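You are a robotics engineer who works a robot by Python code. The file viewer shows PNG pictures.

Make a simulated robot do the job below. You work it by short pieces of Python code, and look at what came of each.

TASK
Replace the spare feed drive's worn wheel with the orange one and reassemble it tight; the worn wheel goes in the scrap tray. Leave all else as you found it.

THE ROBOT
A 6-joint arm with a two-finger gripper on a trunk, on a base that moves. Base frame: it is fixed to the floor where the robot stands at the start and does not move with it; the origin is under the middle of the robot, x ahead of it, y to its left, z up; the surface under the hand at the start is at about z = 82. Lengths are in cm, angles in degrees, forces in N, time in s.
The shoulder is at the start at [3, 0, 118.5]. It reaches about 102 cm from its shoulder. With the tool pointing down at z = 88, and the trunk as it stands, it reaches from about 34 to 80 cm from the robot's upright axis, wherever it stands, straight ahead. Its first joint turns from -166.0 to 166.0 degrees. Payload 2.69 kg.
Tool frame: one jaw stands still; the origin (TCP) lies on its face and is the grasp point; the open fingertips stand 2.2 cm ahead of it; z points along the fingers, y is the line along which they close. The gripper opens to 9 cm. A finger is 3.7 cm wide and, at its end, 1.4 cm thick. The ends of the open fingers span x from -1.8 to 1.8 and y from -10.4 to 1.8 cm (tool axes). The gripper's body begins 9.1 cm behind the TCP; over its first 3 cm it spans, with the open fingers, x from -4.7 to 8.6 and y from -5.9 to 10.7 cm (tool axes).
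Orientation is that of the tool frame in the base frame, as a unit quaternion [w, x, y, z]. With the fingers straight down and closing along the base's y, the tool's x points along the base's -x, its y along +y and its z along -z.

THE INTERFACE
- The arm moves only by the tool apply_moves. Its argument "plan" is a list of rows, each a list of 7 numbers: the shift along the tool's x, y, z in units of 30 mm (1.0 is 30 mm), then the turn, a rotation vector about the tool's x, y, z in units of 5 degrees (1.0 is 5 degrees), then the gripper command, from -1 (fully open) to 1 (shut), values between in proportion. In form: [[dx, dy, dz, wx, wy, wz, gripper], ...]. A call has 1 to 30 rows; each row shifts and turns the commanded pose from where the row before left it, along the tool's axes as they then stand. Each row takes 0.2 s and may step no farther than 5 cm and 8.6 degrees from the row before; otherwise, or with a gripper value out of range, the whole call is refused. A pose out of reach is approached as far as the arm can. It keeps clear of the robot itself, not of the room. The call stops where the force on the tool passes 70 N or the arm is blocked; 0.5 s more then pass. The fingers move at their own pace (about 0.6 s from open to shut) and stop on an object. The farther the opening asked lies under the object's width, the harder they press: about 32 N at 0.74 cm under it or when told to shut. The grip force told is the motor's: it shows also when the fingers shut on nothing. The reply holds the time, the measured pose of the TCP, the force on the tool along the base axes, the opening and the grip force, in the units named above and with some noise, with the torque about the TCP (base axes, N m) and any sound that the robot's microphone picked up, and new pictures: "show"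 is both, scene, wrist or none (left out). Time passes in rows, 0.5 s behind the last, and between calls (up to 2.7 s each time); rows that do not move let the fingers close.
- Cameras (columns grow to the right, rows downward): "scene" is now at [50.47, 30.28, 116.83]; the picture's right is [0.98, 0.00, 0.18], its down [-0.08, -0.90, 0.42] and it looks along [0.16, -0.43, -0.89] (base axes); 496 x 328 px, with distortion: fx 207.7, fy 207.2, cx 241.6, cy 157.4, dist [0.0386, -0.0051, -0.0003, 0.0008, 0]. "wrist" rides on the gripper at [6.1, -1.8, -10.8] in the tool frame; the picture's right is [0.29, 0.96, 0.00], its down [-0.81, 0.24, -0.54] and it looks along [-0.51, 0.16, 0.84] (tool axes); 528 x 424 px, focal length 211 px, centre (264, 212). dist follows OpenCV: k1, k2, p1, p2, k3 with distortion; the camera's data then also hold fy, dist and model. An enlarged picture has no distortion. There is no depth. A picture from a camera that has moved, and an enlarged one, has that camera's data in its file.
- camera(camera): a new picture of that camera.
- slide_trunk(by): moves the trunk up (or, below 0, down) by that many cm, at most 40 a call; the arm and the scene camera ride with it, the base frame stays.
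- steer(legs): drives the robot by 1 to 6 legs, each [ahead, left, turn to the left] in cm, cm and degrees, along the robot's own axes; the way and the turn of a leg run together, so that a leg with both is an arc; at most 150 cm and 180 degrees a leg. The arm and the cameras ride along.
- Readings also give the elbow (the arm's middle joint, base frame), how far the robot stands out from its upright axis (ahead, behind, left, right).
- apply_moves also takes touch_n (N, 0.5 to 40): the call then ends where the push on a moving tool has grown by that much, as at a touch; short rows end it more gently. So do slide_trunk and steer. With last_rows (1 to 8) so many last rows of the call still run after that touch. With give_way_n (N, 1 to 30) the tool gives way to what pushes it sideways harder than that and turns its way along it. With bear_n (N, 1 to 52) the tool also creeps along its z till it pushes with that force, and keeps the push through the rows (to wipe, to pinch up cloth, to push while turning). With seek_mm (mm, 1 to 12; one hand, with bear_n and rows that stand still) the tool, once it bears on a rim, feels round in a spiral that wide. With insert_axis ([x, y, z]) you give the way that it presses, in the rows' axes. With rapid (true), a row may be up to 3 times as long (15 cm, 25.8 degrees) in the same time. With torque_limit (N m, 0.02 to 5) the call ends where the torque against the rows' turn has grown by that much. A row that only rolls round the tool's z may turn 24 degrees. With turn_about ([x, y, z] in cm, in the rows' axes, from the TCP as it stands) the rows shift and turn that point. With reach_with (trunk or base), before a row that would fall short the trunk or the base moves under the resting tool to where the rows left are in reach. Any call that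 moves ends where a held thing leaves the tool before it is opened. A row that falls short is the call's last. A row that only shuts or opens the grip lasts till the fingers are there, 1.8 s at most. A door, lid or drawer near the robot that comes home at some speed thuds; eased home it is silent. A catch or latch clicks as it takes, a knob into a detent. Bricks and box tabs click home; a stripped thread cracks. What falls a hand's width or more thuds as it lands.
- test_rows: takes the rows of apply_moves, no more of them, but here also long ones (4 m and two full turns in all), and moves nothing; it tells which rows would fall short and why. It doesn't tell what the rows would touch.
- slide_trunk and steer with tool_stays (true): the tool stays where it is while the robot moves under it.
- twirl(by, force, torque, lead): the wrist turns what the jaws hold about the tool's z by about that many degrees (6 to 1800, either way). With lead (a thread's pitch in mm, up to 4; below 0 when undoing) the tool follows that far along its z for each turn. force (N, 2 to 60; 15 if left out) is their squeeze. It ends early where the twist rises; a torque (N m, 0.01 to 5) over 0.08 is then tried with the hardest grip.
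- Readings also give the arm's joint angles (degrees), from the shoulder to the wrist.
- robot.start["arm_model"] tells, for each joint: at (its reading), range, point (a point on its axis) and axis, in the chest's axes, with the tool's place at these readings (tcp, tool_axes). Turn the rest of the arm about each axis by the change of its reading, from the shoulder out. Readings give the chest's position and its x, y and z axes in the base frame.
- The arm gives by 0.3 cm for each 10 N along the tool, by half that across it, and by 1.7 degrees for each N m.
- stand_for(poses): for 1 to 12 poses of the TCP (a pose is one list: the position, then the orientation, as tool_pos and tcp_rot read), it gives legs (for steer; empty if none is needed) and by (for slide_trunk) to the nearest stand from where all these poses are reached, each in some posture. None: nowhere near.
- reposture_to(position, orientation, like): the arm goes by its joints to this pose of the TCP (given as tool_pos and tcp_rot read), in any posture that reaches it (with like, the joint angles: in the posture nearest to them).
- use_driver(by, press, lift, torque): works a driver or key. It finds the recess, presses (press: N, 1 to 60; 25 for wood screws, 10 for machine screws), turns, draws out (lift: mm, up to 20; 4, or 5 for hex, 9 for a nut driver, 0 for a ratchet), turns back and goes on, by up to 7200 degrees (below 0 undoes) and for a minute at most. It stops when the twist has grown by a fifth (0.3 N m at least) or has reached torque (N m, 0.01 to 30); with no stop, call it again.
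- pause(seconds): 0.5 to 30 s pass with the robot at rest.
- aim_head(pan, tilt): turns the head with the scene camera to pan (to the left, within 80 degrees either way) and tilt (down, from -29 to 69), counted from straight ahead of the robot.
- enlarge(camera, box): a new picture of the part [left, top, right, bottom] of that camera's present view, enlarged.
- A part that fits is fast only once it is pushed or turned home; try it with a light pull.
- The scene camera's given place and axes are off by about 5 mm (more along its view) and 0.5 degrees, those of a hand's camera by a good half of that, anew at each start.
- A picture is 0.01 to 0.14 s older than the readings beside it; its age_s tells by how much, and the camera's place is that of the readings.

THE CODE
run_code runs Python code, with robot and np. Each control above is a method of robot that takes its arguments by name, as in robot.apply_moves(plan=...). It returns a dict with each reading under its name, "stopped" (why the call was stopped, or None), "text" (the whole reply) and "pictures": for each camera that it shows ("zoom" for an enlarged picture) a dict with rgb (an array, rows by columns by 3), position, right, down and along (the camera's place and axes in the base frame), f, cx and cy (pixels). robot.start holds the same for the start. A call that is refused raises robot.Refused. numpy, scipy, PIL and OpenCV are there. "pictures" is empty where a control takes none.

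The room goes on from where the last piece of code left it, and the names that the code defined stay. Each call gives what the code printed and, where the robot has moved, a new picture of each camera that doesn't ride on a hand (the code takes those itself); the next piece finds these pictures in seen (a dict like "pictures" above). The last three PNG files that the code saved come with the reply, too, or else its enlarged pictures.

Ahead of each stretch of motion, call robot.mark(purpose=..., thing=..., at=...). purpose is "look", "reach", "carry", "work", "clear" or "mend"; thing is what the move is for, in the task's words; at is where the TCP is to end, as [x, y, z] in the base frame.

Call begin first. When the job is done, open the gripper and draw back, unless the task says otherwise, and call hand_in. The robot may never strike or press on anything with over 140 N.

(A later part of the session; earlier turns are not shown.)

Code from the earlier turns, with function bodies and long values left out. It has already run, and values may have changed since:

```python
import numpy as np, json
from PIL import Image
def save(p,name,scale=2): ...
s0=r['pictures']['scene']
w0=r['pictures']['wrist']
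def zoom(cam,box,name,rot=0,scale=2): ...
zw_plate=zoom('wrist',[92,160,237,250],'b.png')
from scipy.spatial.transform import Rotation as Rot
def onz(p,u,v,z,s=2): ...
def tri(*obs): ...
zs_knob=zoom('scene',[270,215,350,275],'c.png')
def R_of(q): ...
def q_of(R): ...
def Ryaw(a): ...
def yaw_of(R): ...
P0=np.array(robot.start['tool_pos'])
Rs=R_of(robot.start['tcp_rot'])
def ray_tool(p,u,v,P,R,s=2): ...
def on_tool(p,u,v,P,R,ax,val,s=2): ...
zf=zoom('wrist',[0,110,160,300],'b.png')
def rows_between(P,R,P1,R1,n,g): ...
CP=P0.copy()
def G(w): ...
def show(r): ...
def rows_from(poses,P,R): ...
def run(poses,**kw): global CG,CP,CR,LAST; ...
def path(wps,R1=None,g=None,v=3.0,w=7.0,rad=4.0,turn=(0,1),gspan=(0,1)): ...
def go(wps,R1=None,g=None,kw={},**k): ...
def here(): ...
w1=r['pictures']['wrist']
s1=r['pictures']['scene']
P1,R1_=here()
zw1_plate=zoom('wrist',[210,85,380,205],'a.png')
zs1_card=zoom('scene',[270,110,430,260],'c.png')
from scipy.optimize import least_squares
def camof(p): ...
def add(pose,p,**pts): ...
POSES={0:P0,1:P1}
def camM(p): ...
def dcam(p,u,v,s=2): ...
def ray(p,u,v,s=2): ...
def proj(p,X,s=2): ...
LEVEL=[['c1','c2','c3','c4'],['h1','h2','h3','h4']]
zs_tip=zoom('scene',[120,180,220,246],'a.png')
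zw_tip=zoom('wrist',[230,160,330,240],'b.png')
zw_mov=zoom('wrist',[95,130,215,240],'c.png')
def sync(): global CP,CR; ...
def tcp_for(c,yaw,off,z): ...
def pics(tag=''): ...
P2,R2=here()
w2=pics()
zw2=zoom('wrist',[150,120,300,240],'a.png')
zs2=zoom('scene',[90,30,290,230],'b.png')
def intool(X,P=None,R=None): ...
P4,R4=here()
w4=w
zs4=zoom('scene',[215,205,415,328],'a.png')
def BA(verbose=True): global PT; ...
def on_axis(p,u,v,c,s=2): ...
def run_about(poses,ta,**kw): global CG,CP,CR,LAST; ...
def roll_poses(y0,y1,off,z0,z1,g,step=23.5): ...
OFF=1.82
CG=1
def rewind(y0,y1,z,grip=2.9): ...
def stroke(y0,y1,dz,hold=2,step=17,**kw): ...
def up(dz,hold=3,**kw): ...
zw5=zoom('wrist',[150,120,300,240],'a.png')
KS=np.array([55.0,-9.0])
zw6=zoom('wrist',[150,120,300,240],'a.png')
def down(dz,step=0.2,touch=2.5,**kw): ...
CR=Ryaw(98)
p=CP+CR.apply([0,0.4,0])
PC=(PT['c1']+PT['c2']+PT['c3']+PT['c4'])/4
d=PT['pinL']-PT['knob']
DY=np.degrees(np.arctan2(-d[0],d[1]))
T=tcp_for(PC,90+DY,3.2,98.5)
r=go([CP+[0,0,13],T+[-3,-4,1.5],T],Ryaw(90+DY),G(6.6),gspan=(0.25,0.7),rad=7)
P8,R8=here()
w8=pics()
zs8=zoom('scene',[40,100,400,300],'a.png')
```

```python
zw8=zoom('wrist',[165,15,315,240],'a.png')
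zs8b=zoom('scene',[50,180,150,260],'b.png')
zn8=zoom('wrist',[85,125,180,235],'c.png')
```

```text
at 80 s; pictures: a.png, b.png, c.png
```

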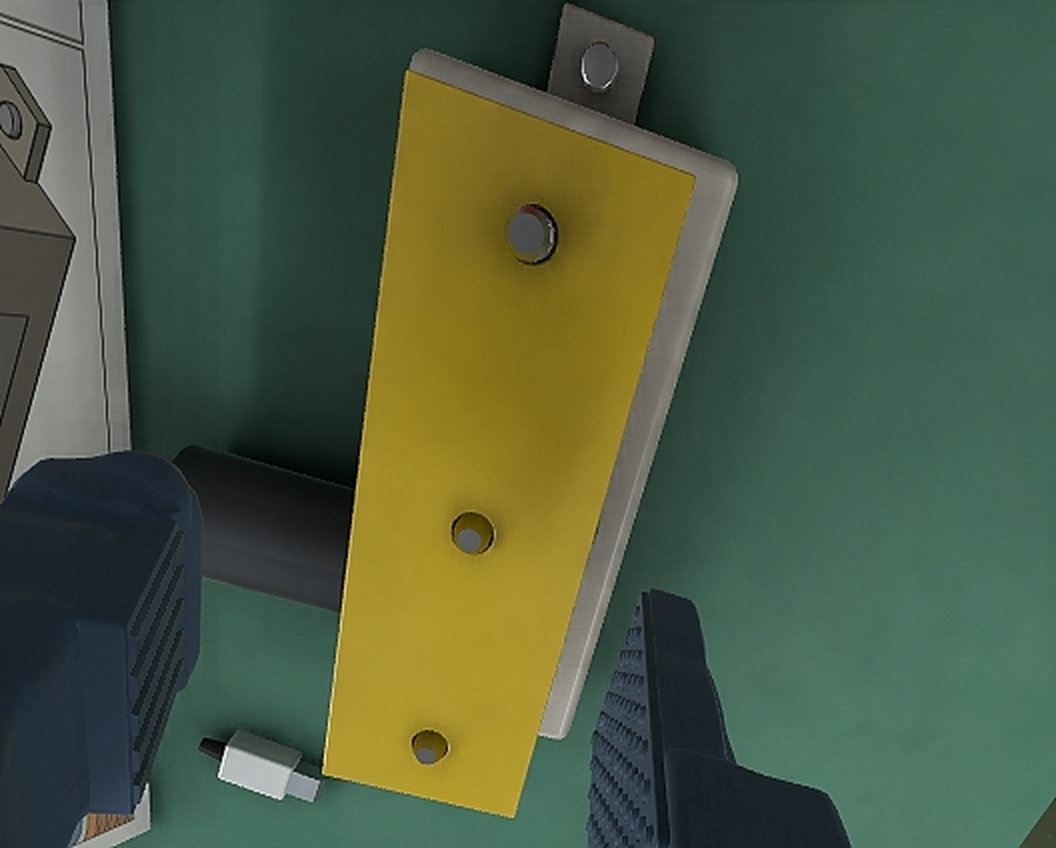

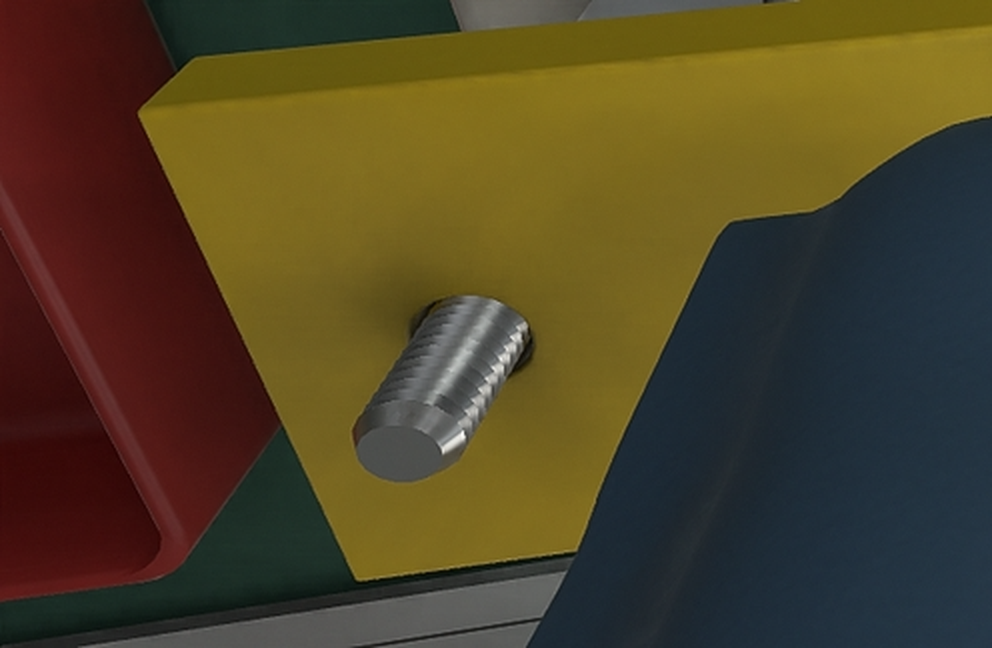

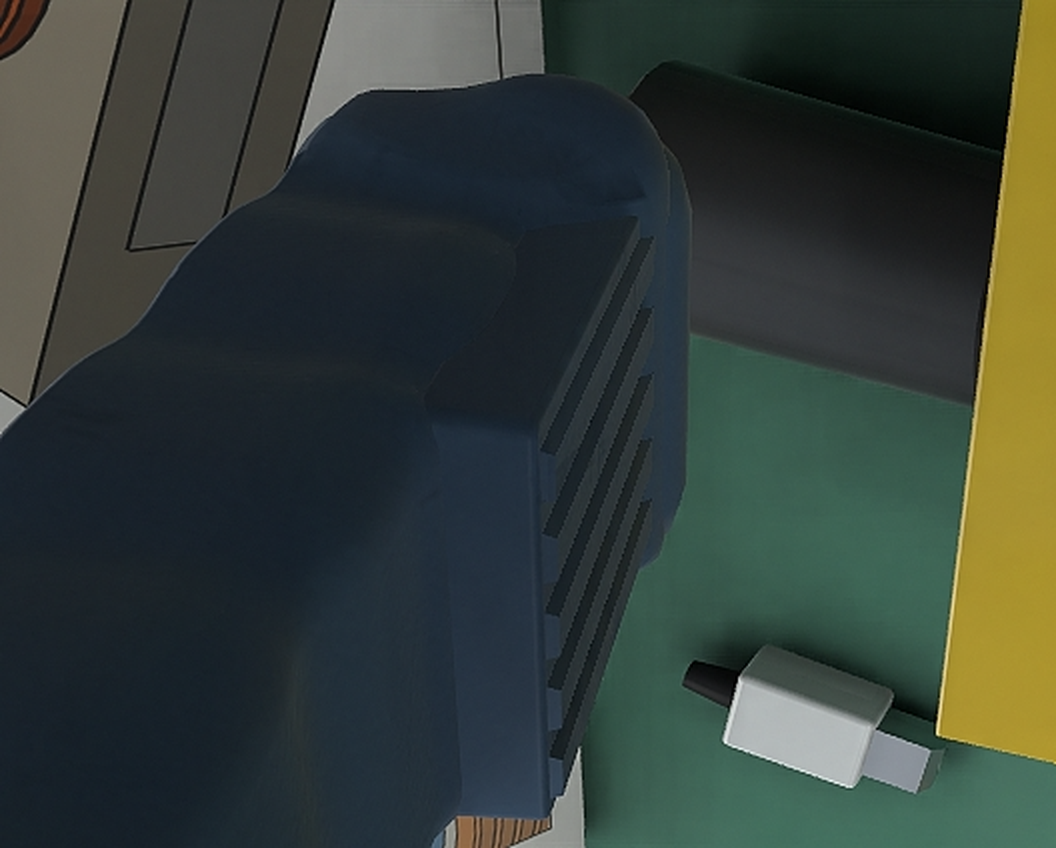

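```python
add(8,zw8,stud=(527,233),pinC=(469,540),pinL=(426,754),scr=(599,66),cb1=(515,818),cb2=(322,774),cb3=(696,176),cb4=(405,70))
add(8,zs8b,stud=(398,453),cb3=(138,112),cb4=(357,582))
add(8,zs8,pinL=(611,342),cb1=(671,245),cb2=(660,392))
LEVEL.append(['cb1','cb2','cb3','cb4','c1'])
BA()
# wrist camera in tool frame, averaged
views=[(w0,P0,Rs),(w1,P1,R1_),(w2,P2,R2),(w4,P4,R4),(w8,P8,R8)]
WM=Rot.from_matrix([R.as_matrix().T@camM(w) for w,P,R in views]).mean().as_matrix(); WO=np.mean([R.inv().apply(w['position']-P) for w,P,R in views],0)
views=[(s0,P0,Rs),(s1,P1,R1_),(zs2,P2,R2),(zs4,P4,R4),(zs8,P8,R8)]
SM=Rot.from_matrix([R.as_matrix().T@camM(w) for w,P,R in views]).mean().as_matrix(); SO=np.mean([R.inv().apply(w['position']-P) for w,P,R in views],0)
def tp(p):
    M,O=(WM,WO) if camof(p)=='w' else (SM,SO); q=dict(p); q.update(position=O,right=M[:,0],down=M[:,1],along=M[:,2]); return q
def ont(p,u,v,ax,val,s=2):
    o,d=ray(tp(p),u,v,s); return o+d*(val-o[ax])/d[ax]
data=[(9.02,zf,[(386,152),(373,298),(408,537),(400,115),(150,85)],[(422,180),(437,320)]),
(6.55,zn8,[(637,216),(536,428),(545,820),(664,145),(365,92)],[(691,230),(686,470)]),
(5.52,zw_mov,[(627,212),(498,415),(490,795),(657,142),(385,88)],[(680,220),(662,470)]),
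(4.49,zw2,[(253,297),(114,476),(95,817),(286,236),(55,182)],[(301,310),(273,520)]),
(3.45,zw6,[(374,336),(217,505),(186,842),(411,272),(198,214)],[])]
def rot2(a): return np.array([[1,0,0],[0,np.cos(a),np.sin(a)],[0,-np.sin(a),np.cos(a)]])
def f(x):
    H=np.array([0,x[0],x[1]]); A=np.r_[x[2:4],0,x[4:6]]; a=x[6]
    F=[np.array([a,*x[7:9]]),np.array([a,*x[9:11]]),np.array([-a,*x[9:11]]),x[11:14],x[14:17]]; out=[]
    for (w,p,uv,tl),an in zip(data,A):
        for X,q,sg in zip(F,uv,(1,1,1,3,4)): out+=list((proj(tp(p),H+rot2(an)@(X-H))-q)/sg)
    return out
s=least_squares(f,[-4.9,-8.5,-.4,-.1,.1,.2,1.36,-5.8,.36,-5.4,-2.7,1.5,-6,1.5,1.5,-7.8,1]); x=s.x; print(x,np.degrees(x[2:6]),np.std(s.fun))
H=np.array([0,x[0],x[1]]); A=np.r_[x[2:4],0,x[4:6]]
for (w,p,uv,tl),an in zip(data,A):
    print(w,'pad front',H+rot2(an)@(np.array([x[6],*x[7:9]])-H),'kink',H+rot2(an)@(x[11:14]-H),[ont(p,*q,2,1.0) for q in tl])
```

```text
rms 0.41921793174978805
s [ 0.056 -0.041  0.751] [-0.074 -0.543  0.238] -0.001 sd [0.05  0.1   0.203]
w [ 0.079  0.005 -0.258] [0.29  0.035 0.015] 0.0036 sd [0.034 0.12  0.19 ]
(0, 's') [-0.02   0.01   0.005] [0.004 0.011 0.003]
(0, 'w') [ 0.015 -0.023  0.003] [-0.016 -0.016  0.008]
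(1, 's') [-0.021  0.     0.014] [ 0.005  0.028 -0.001]
(1, 'w') [ 0.029  0.02  -0.002] [ 0.01  -0.026  0.005]
(2, 's') [-0.032  0.031 -0.008] [ 0.015  0.013 -0.008]
(2, 'w') [ 0.024 -0.021 -0.009] [-0.014 -0.001 -0.024]
(4, 's') [-0.016  0.048 -0.01 ] [ 0.023  0.001 -0.022]
(4, 'w') [-0.008 -0.047  0.004] [-0.045  0.012  0.008]
(8, 's') [ 0.007  0.037 -0.004] [ 0.033 -0.003  0.018]
(8, 'w') [ 0.022 -0.056  0.007] [-0.044 -0.031  0.002]
c1 [62.329 16.974 91.959] [0.032 0.039 0.225]
c2 [67.449 17.701 91.965] [0.035 0.04  0.225]
c3 [64.485  2.162 91.958] [0.024 0.024 0.225]
c4 [69.615  2.9   91.965] [0.026 0.026 0.226]
cb1 [62.303 16.968 91.968] [0.051 0.058 0.226]
cb2 [67.399 17.754 91.962] [0.054 0.062 0.226]
cb3 [64.505  2.153 91.968] [0.033 0.033 0.226]
cb4 [69.619  2.907 91.967] [0.038 0.033 0.226]
h1 [51.489 25.758 85.057] [0.041 0.043 0.227]
h2 [52.763 25.747 85.061] [0.041 0.042 0.227]
h3 [52.75  24.478 85.058] [0.039 0.041 0.227]
h4 [51.478 24.493 85.06 ] [0.04  0.041 0.227]
k1 [81.802  2.025 86.583] [0.083 0.055 0.243]
k2 [82.391 -1.619 86.601] [0.091 0.067 0.245]
k3 [81.371  4.485 86.579] [0.078 0.048 0.242]
k4 [83.615 -7.94  86.381] [0.185 0.221 0.308]
knob [66.794  4.187 94.696] [0.021 0.021 0.225]
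pinC [65.958  9.936 92.459] [0.018 0.02  0.224]
pinL [65.126 15.679 92.454] [0.023 0.025 0.224]
scr [67.387  0.336 82.778] [0.025 0.026 0.237]
stud [66.797  4.185 93.298] [0.028 0.026 0.226]
[-4.772 -8.472 -0.396 -0.115  0.106  0.214  1.363 -5.765  0.418 -5.288
 -2.686  1.808 -5.673  0.691  1.423 -7.798  1.291] [-22.674  -6.595   6.072  12.276] 1.341056975142265
9.02 pad front [ 1.363 -9.116 -0.652] kink [ 1.808 -9.136 -0.364] [array([ 0.348, -9.907,  1.   ]), array([-1.645, -9.94 ,  1.   ])]
6.55 pad front [ 1.363 -6.78   0.245] kink [ 1.808 -6.72   0.527] [array([ 1.033, -6.743,  1.   ]), array([-0.979, -6.738,  1.   ])]
5.52 pad front [ 1.363 -5.765  0.418] kink [ 1.808 -5.673  0.691] [array([ 1.159, -5.587,  1.   ]), array([-0.985, -5.576,  1.   ])]
4.49 pad front [ 1.363 -4.82   0.473] kink [ 1.808 -4.699  0.735] [array([ 1.141, -4.566,  1.   ]), array([-0.881, -4.58 ,  1.   ])]
3.45 pad front [ 1.363 -3.852  0.426] kink [ 1.808 -3.704  0.673] []
at 80 s; pictures: none, as the robot has not moved
```

```python
for q in [(385,88),(440,85),(490,80),(520,74),(550,72),(580,77),(600,85),(620,97),(640,115),(657,142),(662,190),(655,240)]:
    print(q,ont(zw_mov,*q,0,1.82),ont(zw_mov,*q,0,1.65))
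for q in [(660,490),(650,510),(636,535),(622,548),(608,556)]:
    print(q,ont(zw_mov,*q,0,-1.82),ont(zw_mov,*q,0,-1.4))
print('fixed',[ont(zw_tip,*q,0,1.65) for q in [(570,156),(452,119)]],tri((tp(zs_tip),150,292),(tp(zw_tip),570,156)))
for a in (1.4,1.5,1.6): print('pad',ont(zw_tip,424,130,0,a),ont(zw_tip,286,525,0,-a))
im=np.asarray(zw_mov['rgb']).astype(float)[20:300,130:400]; im=np.clip((im-im.mean())*3+128,0,255).astype(np.uint8)
Image.fromarray(im).resize((1080,1120),Image.LANCZOS).save('a.png')
```

```text
(385, 88) [ 1.82  -7.306  0.285] [ 1.65  -7.514  0.707]
(440, 85) [ 1.82  -7.103  0.606] [ 1.65  -7.304  1.041]
(490, 80) [ 1.82  -6.928  0.958] [ 1.65  -7.122  1.406]
(520, 74) [ 1.82  -6.843  1.237] [ 1.65  -7.033  1.696]
(550, 72) [ 1.82  -6.72   1.447] [ 1.65  -6.906  1.914]
(580, 77) [ 1.82  -6.536  1.52 ] [ 1.65  -6.715  1.99 ]
(600, 85) [ 1.82  -6.375  1.474] [ 1.65  -6.548  1.942]
(620, 97) [ 1.82  -6.184  1.347] [ 1.65 -6.35  1.81]
(640, 115) [ 1.82  -5.952  1.104] [ 1.65  -6.109  1.558]
(657, 142) [ 1.82  -5.682  0.685] [ 1.65  -5.828  1.123]
(662, 190) [ 1.82  -5.358 -0.125] [ 1.65  -5.493  0.282]
(655, 240) [ 1.82  -5.115 -0.926] [ 1.65 -5.24 -0.55]
(660, 490) [-1.82  -5.903  2.023] [-1.4   -5.692  1.357]
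(650, 510) [-1.82  -5.861  1.669] [-1.4   -5.652  1.022]
(636, 535) [-1.82  -5.821  1.241] [-1.4   -5.614  0.616]
(622, 548) [-1.82  -5.846  1.003] [-1.4   -5.638  0.39 ]
(608, 556) [-1.82  -5.898  0.842] [-1.4   -5.687  0.238]
fixed [array([1.65 , 0.94 , 2.065]), array([1.65 , 0.18 , 2.118])] (array([1.64 , 0.875, 1.944]), [0.065, 0.065])
pad [1.4   0.089 2.48 ] [-1.4   -0.012  2.046]
pad [1.5   0.05  2.208] [-1.5    0.011  2.213]
pad [1.6   0.011 1.936] [-1.6    0.035  2.381]
at 80 s; pictures: a.png
```

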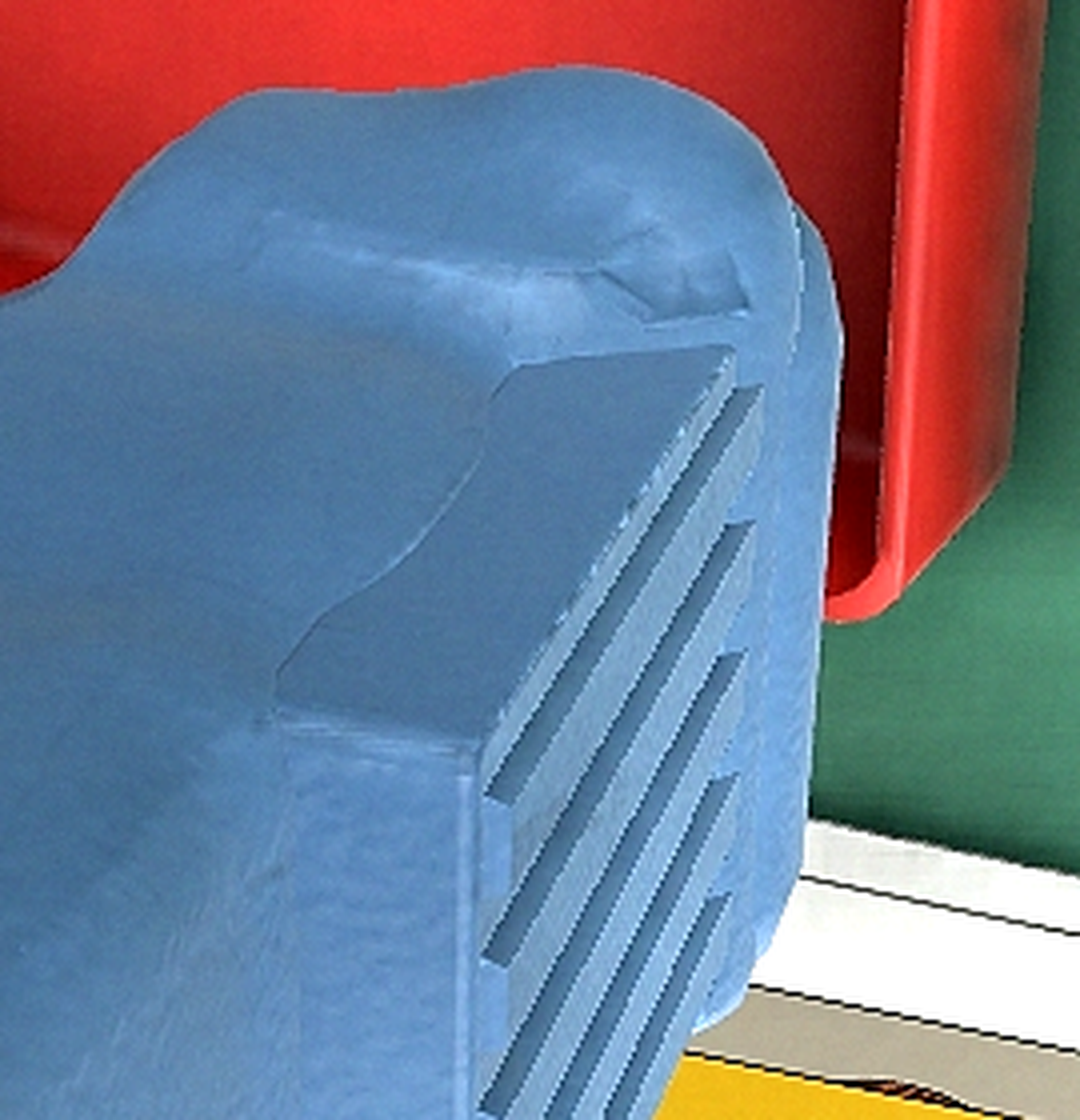

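```python
def plate_pose(c,yaw,ztop,gap=0.0,tilt=-4):
    Rv=Ryaw(yaw); R=Rv*Rot.from_euler('x',tilt,degrees=True)
    edge=np.array([c[0],c[1],ztop])+Rv.apply([0,2.59+gap,0])
    return edge-R.apply([0,-0.07,1.46]),R
PC=(PT['cb1']+PT['cb2']+PT['cb3']+PT['cb4'])/4
d=PT['cb1']+PT['cb2']-PT['cb3']-PT['cb4']; PY=np.degrees(np.arctan2(-d[0],d[1])); print(PC,PY)
sync()
T,RT=plate_pose(PC,90+PY,91.965,0.45)
robot.mark(purpose='reach',thing='yellow plate',at=list(T))
r=go([T],RT,G(6.2),v=1.6)
P9,R9=here()
zw9=zoom('wrist',[110,15,330,300],'a.png')
zs9=zoom('scene',[0,140,420,328],'b.png')
print(T)
```

```text
[65.956  9.946 91.966] 8.476567649844197
t 81.7 pos [63.02, 9.7, 93.57] yaw 98.86 tilt [-4.04 -0.31] F [-0.2, 0.3, -0.5] T [0.01, -0.01, 0.01] open 6.24 ff 0.1 stop None
   > joints allow a turn about the tool's z of: [260.0, -80.0]
[62.981  9.502 93.426]
at 82 s; pictures: scene, a.png, b.png
```

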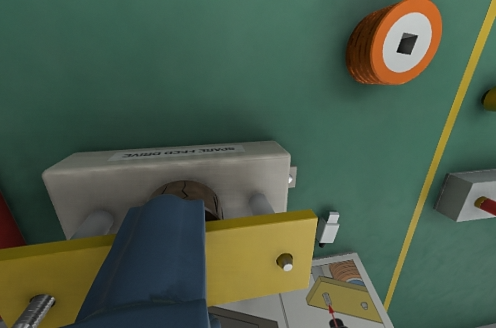

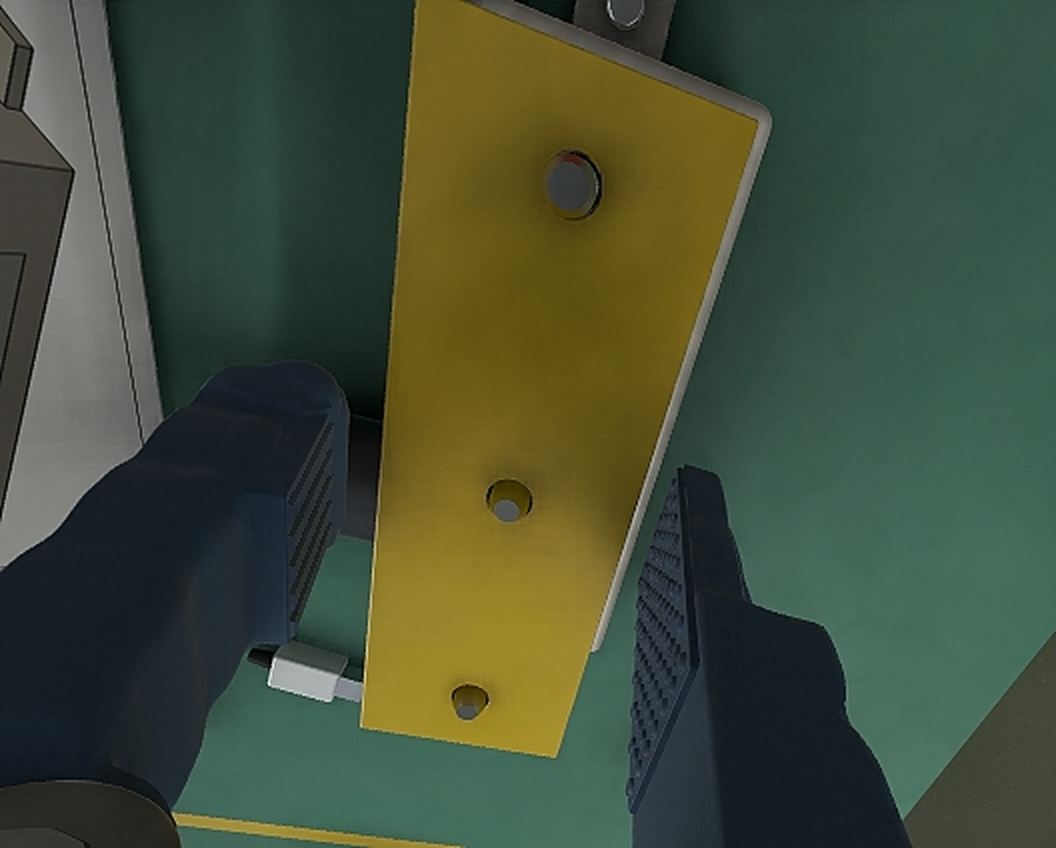

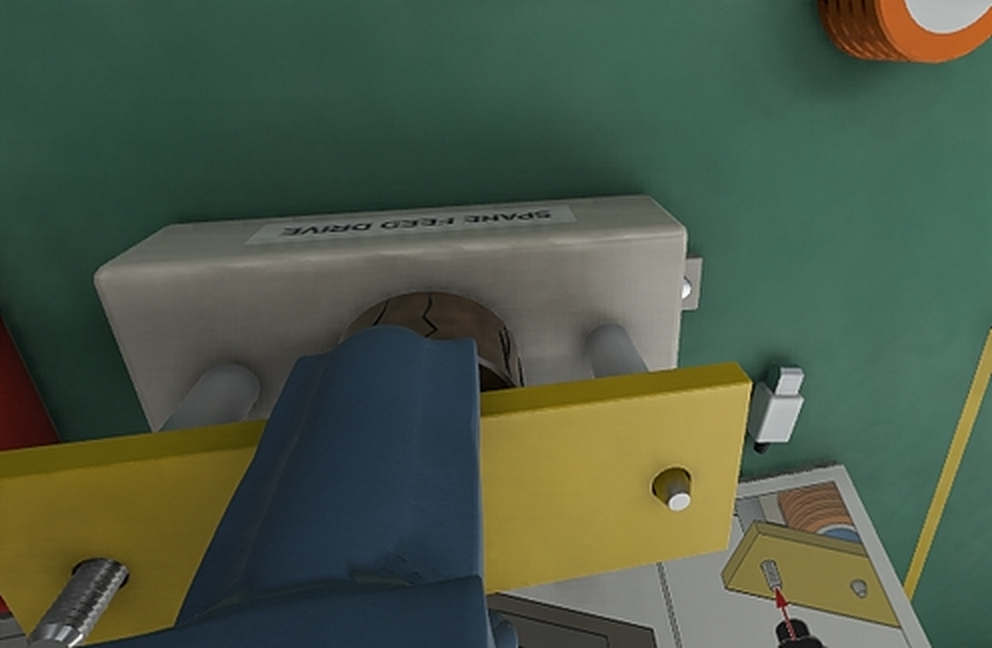

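```python
def pnp(obs,sp=0.1,sr=0.25):
    P,R=here()
    def f(x):
        Pn=P+x[:3]; Rn=Rot.from_rotvec(x[3:])*R; out=[]
        for p,X,uv in obs:
            X=PT[X] if isinstance(X,str) else X
            out+=list((proj(tp(p),Rn.inv().apply(X-Pn))-uv)/np.hypot(1.2,0.0015*p['f']))
        return np.r_[out,x[:3]/sp,np.degrees(x[3:])/sr]
    s=least_squares(f,np.zeros(6)); print('pnp d',s.x[:3],np.degrees(s.x[3:]),'res',np.round(s.fun[:-6],1))
    return P+s.x[:3],Rot.from_rotvec(s.x[3:])*R
Pv,Rv=pnp([(zw9,'stud',(568,186)),(zw9,'pinC',(506,510)),(zw9,'pinL',(467,712)),(zw9,'cb1',(556,758)),(zw9,'cb2',(359,726)),(zw9,'cb3',(759,121)),(zw9,'scr',(624,8)),(zs9,'pinL',(680,502)),(zs9,'cb1',(751,382)),(zs9,'cb2',(728,549))])
print(Pv,yaw_of(Rv))
assert np.linalg.norm(Pv-here()[0])<0.3
CP,CR=Pv,Rv
T,RT=plate_pose(PC,90+PY,91.965,0.0)
robot.mark(purpose='reach',thing='yellow plate',at=list(T))
ps=path([T],RT,G(5.6))+[(T,RT,G(4.6))]*4
r=run(ps)
PLATE_ON=here()
zw10=zoom('wrist',[110,15,330,300],'a.png')
zs10=zoom('scene',[0,140,420,328],'b.png')
print(T)
```

```text
pnp d [-0.185 -0.077 -0.036] [-0.347 -0.165  0.101] res [ 1.4 -0.4  0.9 -1.7 -0.7 -1.7 -0.2 -1.3  1.6  0.3 -1.7  0.5  0.6 -2.
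  0.8 -0.2  2.7  0.9  2.   0.1]
[62.835  9.623 93.534] 98.93336185930406
t 83.4 pos [63.48, 9.48, 93.69] yaw 98.28 tilt [-3.39 -0.25] F [-3.9, 1.7, 7.9] T [0.07, -0.4, 0.04] open 4.68 ff 5.0 stop None
   > mean force: [-3.51, 0.6, 7.82]
   > joints allow a turn about the tool's z of: [260.0, -80.0]
[63.426  9.569 93.426]
at 83 s; pictures: scene, a.png, b.png
```

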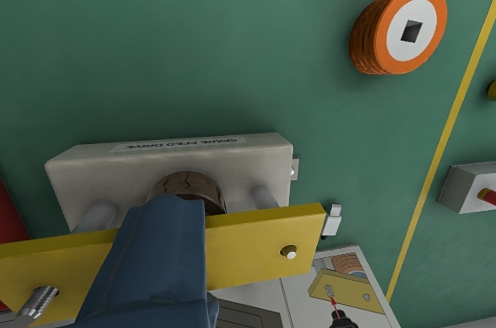

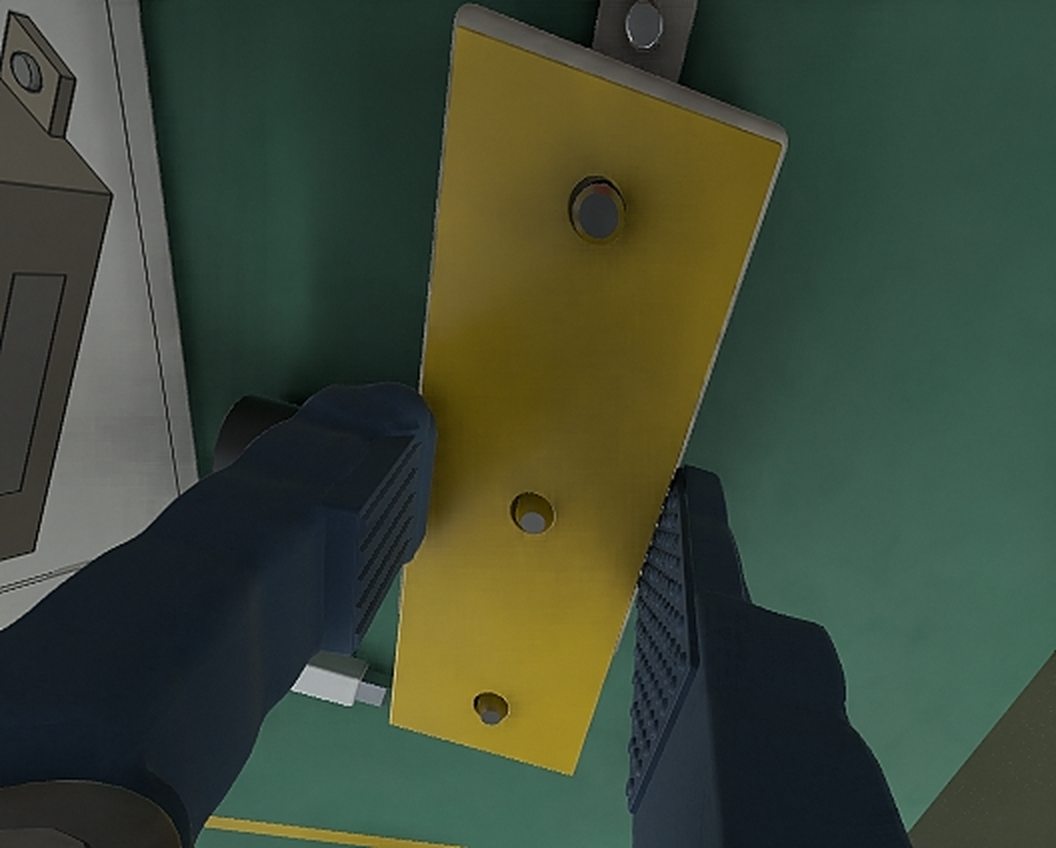

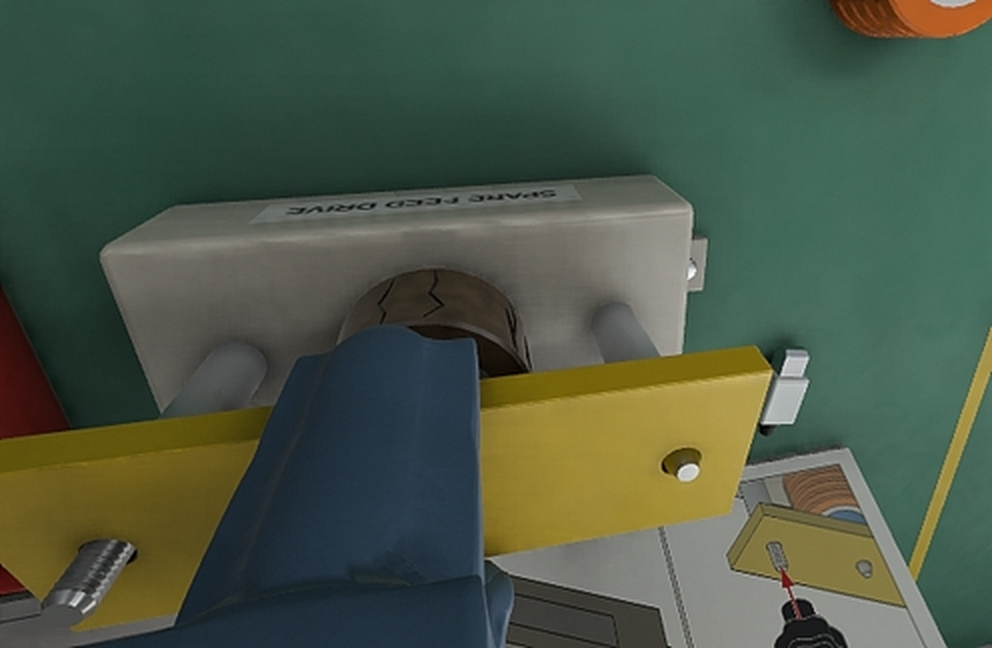

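```python
HW=2.585; HL=7.49
def plate_fit(obs):
    # plate frame = tool-like frame: x toward the stud end, y toward the fixed jaw, z down; origin at the top centre
    M={'1':[-HL,HW,0],'2':[-HL,-HW,0],'3':[HL,HW,0],'4':[HL,-HW,0],'hL':[-5.8,0,0],'hC':[0,0,0],'hS':[5.8,0,0]}
    def f(x):
        R=Rot.from_rotvec(x[3:]); return np.concatenate([proj(tp(p),x[:3]+R.apply(M[k]))-uv for p,k,uv in obs])
    s=least_squares(f,[0,-2.6,1.3,0,0,0]); print('plate in tool',s.x[:3],np.degrees(s.x[3:]),np.round(s.fun,1))
    return s.x[:3],Rot.from_rotvec(s.x[3:])
o,R=plate_fit([(zw10,'1',(573,776)),(zw10,'2',(389,722)),(zw10,'3',(783,146)),(zw10,'4',(456,26)),(zs10,'1',(772,369)),(zs10,'2',(730,511)),(zs10,'4',(77,630))])
print('far edge',o+R.apply([0,-HW,0]),'near edge',o+R.apply([0,HW,0]))
o,R=plate_fit([(zw9,'1',(556,758)),(zw9,'2',(359,726)),(zw9,'3',(759,121)),(zs9,'1',(751,382)),(zs9,'2',(728,549))])
print('far edge',o+R.apply([0,-HW,0]),'near edge',o+R.apply([0,HW,0]))
Pv,Rv=pnp([(zw10,'stud',(599,214)),(zw10,'pinC',(532,521)),(zw10,'pinL',(490,716)),(zw10,'scr',(644,24)),(zs10,'pinL',(688,472)),(zs10,'stud',(62,614))])
print(Pv,yaw_of(Rv),np.degrees(Rv.as_matrix()[:2,2]))
```

```text
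plate in tool [-0.051 -2.723  1.433] [-5.658  0.443  0.058] [-0.1 -3.1  1.6 -1.2 -0.5 -1.2  3.1 -0.2  2.1  0.8  0.7  1.3  2.7  2.7]
far edge [-0.047 -5.296  1.688] near edge [-0.054 -0.151  1.178]
plate in tool [ 0.197 -3.22   1.357] [ 4.129 -0.097  0.599] [ 0.1 -2.6  1.6 -1.  -0.1 -0.1  2.2  0.7  0.5  1.1]
far edge [ 0.224 -5.798  1.171] near edge [ 0.17  -0.642  1.544]
pnp d [-0.058  0.042 -0.03 ] [-0.101  0.074  0.197] res [ 1.7 -0.8  1.6 -0.9  0.8 -0.8  0.2 -0.2  0.6  1.1  2.8  2.1]
[63.422  9.522 93.66 ] 98.47365010700409 [-3.465 -0.358]
at 83 s; pictures: none, as the robot has not moved
```

```python
SH=PT['pinC'][:2]
for z in (88.4,88.8,89.2,89.6):
    print(z,[round(float(np.linalg.norm(onz(p,*q,z)[:2]-SH)),2) for p,q in [(zw_plate,(490,359)),(zw_plate,(415,395)),(zw_plate,(617,418)),(zs4,(200,143)),(zs4,(266,240)),(zw1_plate,(545,321)),(zw1_plate,(645,375)),(zs8,(385,221))]])
# tray rim: outer edge points
E={'front':[(w1,(200,93)),(w1,(340,133)),(w2,(60,54)),(w2,(270,124)),(zs_knob,(166,350)),(zs_knob,(186,570))],
 'left':[(w1,(374,180)),(w1,(361,310)),(w2,(307,180)),(w2,(309,280)),(w4,(643,80)),(w4,(669,310)),(zs_knob,(210,254)),(zs_knob,(340,221)),(zs_knob,(720,120))],
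 'back':[(w1,(215,322)),(w2,(100,368)),(w2,(170,382)),(zs_knob,(770,160)),(zs_knob,(750,440)),(zs1_card,(117,400)),(zs1_card,(115,560))],
 'right':[(w1,(165,120)),(w1,(188,290)),(w2,(5,130)),(w2,(60,320)),(w4,(965,50)),(w4,(916,265)),(zs_knob,(260,601)),(zs_knob,(700,482))]}
Ux=np.array([np.cos(np.radians(DY)),np.sin(np.radians(DY))]); Uy=np.array([-Ux[1],Ux[0]])
for z in (85.5,86,86.5):
    print(z)
    for k,v in E.items(): print('  ',k,np.array([(onz(p,*q,z)[:2]-SH)@(Ux if k in('front','back') else Uy) for p,q in v]))
print('bench edge',[(round(float((onz(p,*q,82)[:2]-SH)@Ux),2),round(float((onz(p,*q,82)[:2]-SH)@Uy),1)) for p,q in [(s0,(160,0)),(s0,(322,395)),(w4,(300,630)),(w4,(700,560)),(w8,(1050,45)),(w8,(690,552))]])
```

```text
88.4 [2.3, 2.88, 2.22, 2.3, 3.29, 2.67, 2.85, 2.3]
88.8 [2.47, 2.77, 2.47, 2.47, 3.03, 2.73, 2.83, 2.49]
89.2 [2.66, 2.7, 2.73, 2.69, 2.84, 2.8, 2.82, 2.67]
89.6 [2.87, 2.67, 3.0, 2.94, 2.71, 2.88, 2.81, 2.86]
85.5
   front [-4.407 -4.583 -4.457 -4.484 -4.371 -4.411]
   left [-13.718 -13.969 -13.779 -13.585 -13.835 -14.035 -14.122 -14.13  -14.027]
   back [8.727 8.699 8.536 8.502 8.489 8.57  8.544]
   right [-24.928 -25.072 -24.943 -24.91  -25.163 -25.045 -24.89  -24.898]
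86
   front [-4.44  -4.613 -4.5   -4.525 -4.5   -4.539]
   left [-13.572 -13.82  -13.57  -13.381 -13.713 -13.907 -13.533 -13.54  -13.438]
   back [8.464 8.326 8.167 8.163 8.151 8.437 8.41 ]
   right [-24.585 -24.727 -24.454 -24.422 -24.756 -24.641 -24.124 -24.132]
86.5
   front [-4.472 -4.642 -4.542 -4.567 -4.629 -4.668]
   left [-13.427 -13.67  -13.36  -13.176 -13.59  -13.779 -12.943 -12.95  -12.85 ]
   back [8.2   7.954 7.799 7.824 7.812 8.303 8.277]
   right [-24.243 -24.382 -23.965 -23.933 -24.349 -24.237 -23.359 -23.366]
bench edge [(-24.83, 30.1), (-24.99, 0.3), (-25.08, 21.0), (-25.13, -15.6), (-24.83, -18.0), (-25.31, 19.7)]
at 83 s; pictures: none, as the robot has not moved
```

```python
CP,CR=T.copy(),RT
T=tcp_for(SH,90+DY,3.1,92.2)
robot.mark(purpose='mend',thing='yellow plate',at=list(tcp_for(SH,90+DY,2.64,92.17)))
run([(CP.copy(),CR,G(6.3))])
r=go([T],Ryaw(90+DY),G(6.3),v=0.6)
zw11=zoom('wrist',[110,15,330,300],'a.png')
zs11=zoom('scene',[0,140,420,328],'b.png')
print(T)
```

```text
t 85.0 pos [63.58, 9.49, 93.67] yaw 98.36 tilt [-3.22 -0.4 ] F [-0.9, 0.5, -0.3] T [0.02, -0.02, -0.01] open 6.28 ff 0.1 stop None
   > mean force: [-0.77, -0.38, 0.69]
   > joints allow a turn about the tool's z of: [260.0, -80.0]
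t 86.7 pos [63.01, 9.39, 92.09] yaw 97.87 tilt [-0.1   0.24] F [1.3, -1.5, 0.1] T [0.0, -0.04, -0.02] open 6.28 ff 0.1 stop None
   > joints allow a turn about the tool's z of: [260.0, -80.0]
[62.89   9.491 92.2  ]
at 87 s; pictures: scene, a.png, b.png
```

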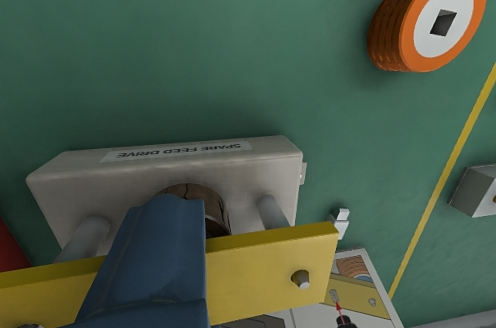

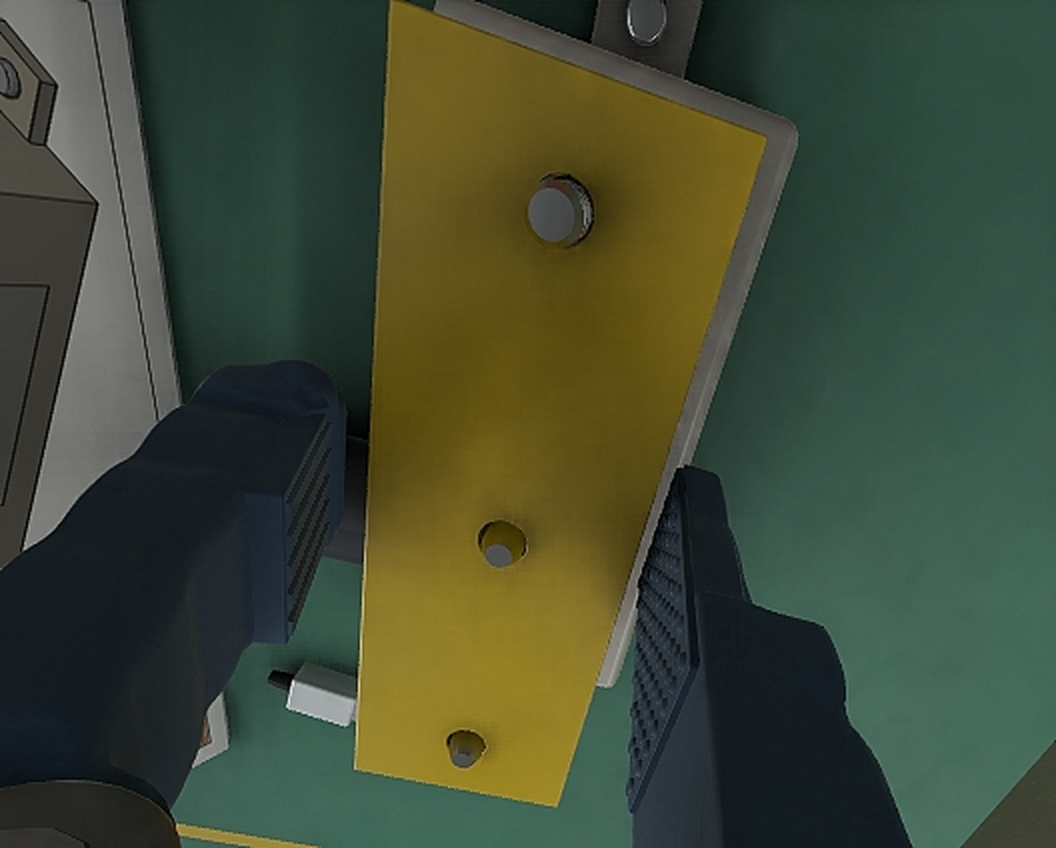

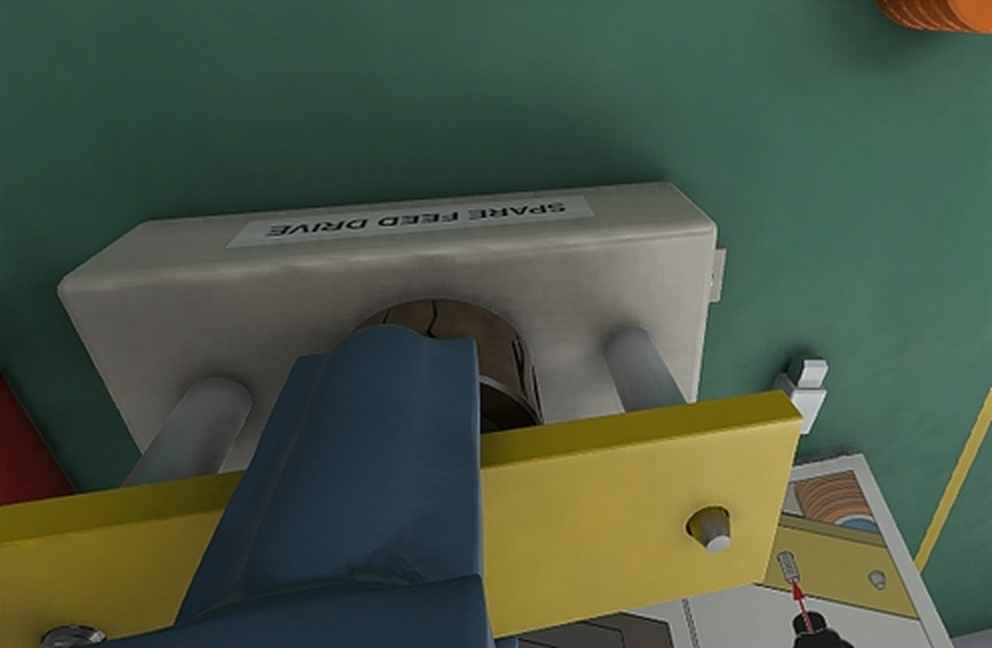

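```python
o,R=plate_fit([(zw11,'1',(558,807)),(zw11,'2',(354,769)),(zw11,'3',(767,139)),(zw11,'4',(390,0)),(zs11,'1',(803,418)),(zs11,'2',(764,582))])
Pv,Rv=pnp([(zw11,'stud',(552,214)),(zw11,'pinC',(498,555)),(zw11,'pinL',(463,759)),(zw11,'scr',(646,19)),(zs11,'pinL',(719,543))])
print(Pv,yaw_of(Rv),np.degrees(Rv.as_matrix()[:2,2]))
def rel(d=(0,0,0),rv=(0,0,0)):
    return CP+CR.apply(d),CR*Rot.from_rotvec(np.radians(rv))
assert -3.3<o[1]<-2.8
CP,CR=Pv,Rv
T,RT=rel([o[0],o[1]+2.64,o[2]-0.2],[0,0,np.degrees(R.as_rotvec()[2])])
robot.mark(purpose='reach',thing='yellow plate',at=list(T))
r=run(path([T],RT,G(5.7))+[(T,RT,G(4.4))]*3)
zw12=zoom('wrist',[110,10,330,300],'a.png')
zs12=zoom('scene',[0,140,420,328],'b.png')
print(T)
```

```text
plate in tool [-0.17  -3.078  0.085] [ 0.371  0.492 -0.383] [-1.2 -2.1  0.4 -1.2 -0.4 -0.7  0.7 -1.   3.  -0.8  1.9 -0.1]
pnp d [-0.04  -0.031 -0.023] [-0.017 -0.163 -0.021] res [ 0.   0.3  1.1 -1.1 -0.4 -0.7 -0.3 -0.4  1.5  0.4]
[62.97   9.359 92.067] 97.84425762309878 [0.065 0.22 ]
t 88.3 pos [63.4, 9.56, 92.37] yaw 98.35 tilt [-0.17  0.15] F [-0.7, -0.5, 2.3] T [-0.23, -0.03, -0.06] open 5.16 ff 31.9 stop None
   > mean force: [-0.35, 0.1, 1.05]
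   > joints allow a turn about the tool's z of: [260.0, -80.0]
[63.381  9.586 92.184]
at 88 s; pictures: scene, a.png, b.png
```

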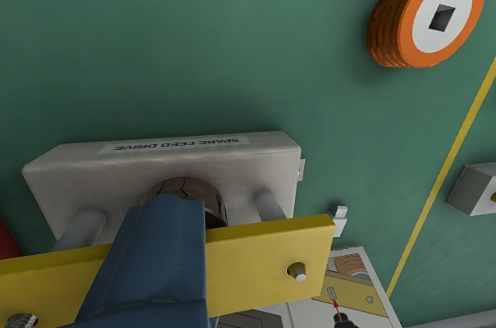

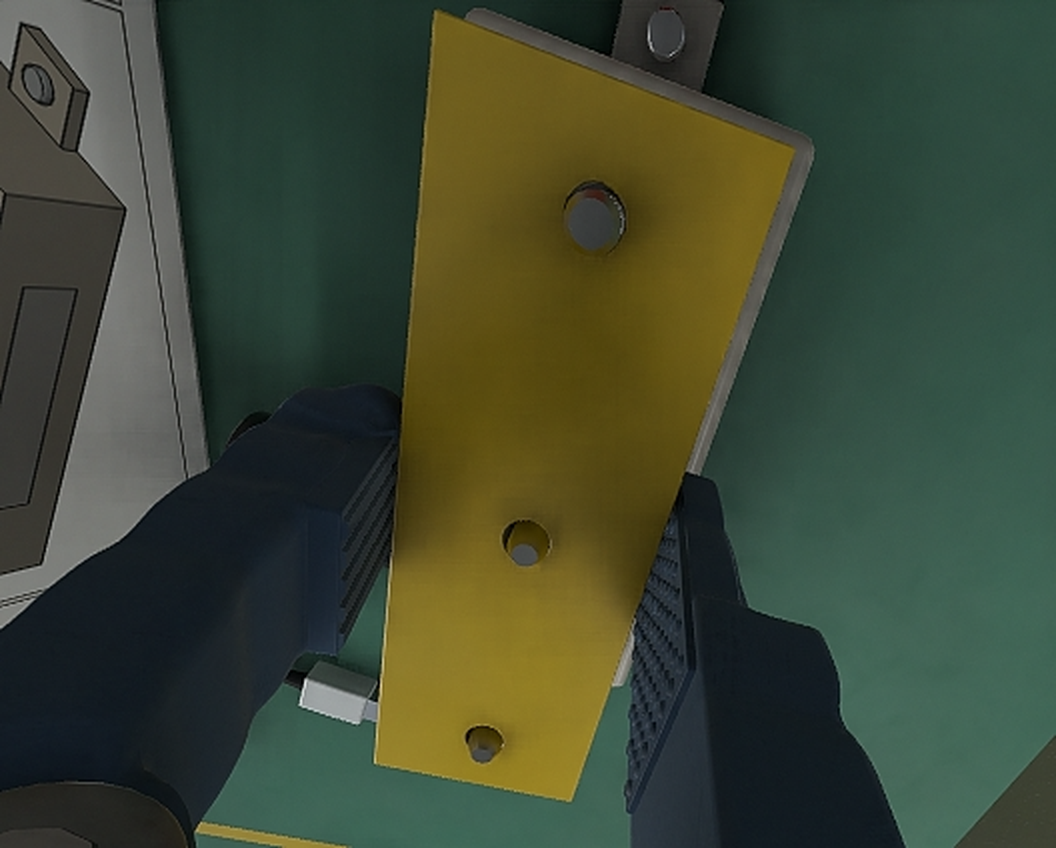

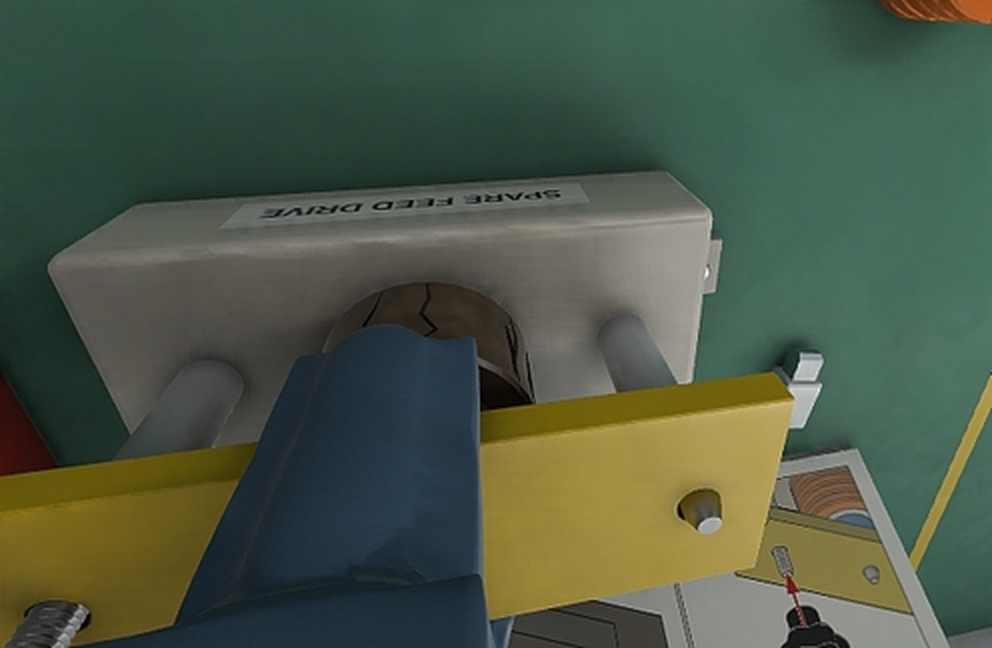

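```python
PLATE_ON=here()
o12,R12=plate_fit([(zw12,'1',(572,802)),(zw12,'2',(373,764)),(zw12,'3',(796,150)),(zw12,'4',(434,9)),(zs12,'1',(795,398)),(zs12,'2',(755,566))])
PLATE_ONV=pnp([(zw12,'stud',(592,221)),(zw12,'pinC',(525,554)),(zw12,'pinL',(482,755)),(zw12,'scr',(665,34)),(zs12,'pinL',(710,525))])
print(PLATE_ONV[0],yaw_of(PLATE_ONV[1]))
PR=SH-2.9*Ux-19.45*Uy
T=tcp_for(PR,90+DY,2.64,88.6)
robot.mark(purpose='carry',thing='yellow plate',at=list(T-[0,0,2]))
r=down(-2.8,0.4,touch=8)
zw13=zoom('wrist',[110,10,330,300],'b.png')
if not r['stopped']:
    r=go([CP+[0,0,1.8],T+[0,0,8],T],Ryaw(90+DY),v=2.5,rad=3)
    zw14=zoom('wrist',[110,10,330,300],'a.png'); w=pics()
```

```text
plate in tool [ 0.016 -2.658  0.215] [0.361 0.706 0.063] [-0.7 -2.6  1.5 -2.2  0.3 -0.8  0.   0.4  2.   0.3  1.8  1.3]
pnp d [-0.012  0.019 -0.142] [-0.087 -0.088 -0.019] res [ 0.   0.6  0.5 -1.1  0.2 -1.3 -0.2 -0.3  1.2  0.5]
[63.388  9.579 92.228] 98.33104868350314
t 90.2 pos [63.51, 9.51, 95.06] yaw 98.35 tilt [-0.35  0.3 ] F [0.9, 0.2, -2.3] T [-0.01, 0.03, -0.01] open 5.16 ff 31.7 stop None
   > joints allow a turn about the tool's z of: [260.0, -80.0]
t 94.2 pos [63.49, -10.06, 88.66] yaw 98.35 tilt [-0.35  0.3 ] F [0.1, -0.1, -1.3] T [-0.01, 0.02, 0.01] open 5.16 ff 31.7 stop None
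   > joints allow a turn about the tool's z of: [280.0, -60.0]
at 94 s; pictures: scene, b.png, a.png, w.png
```

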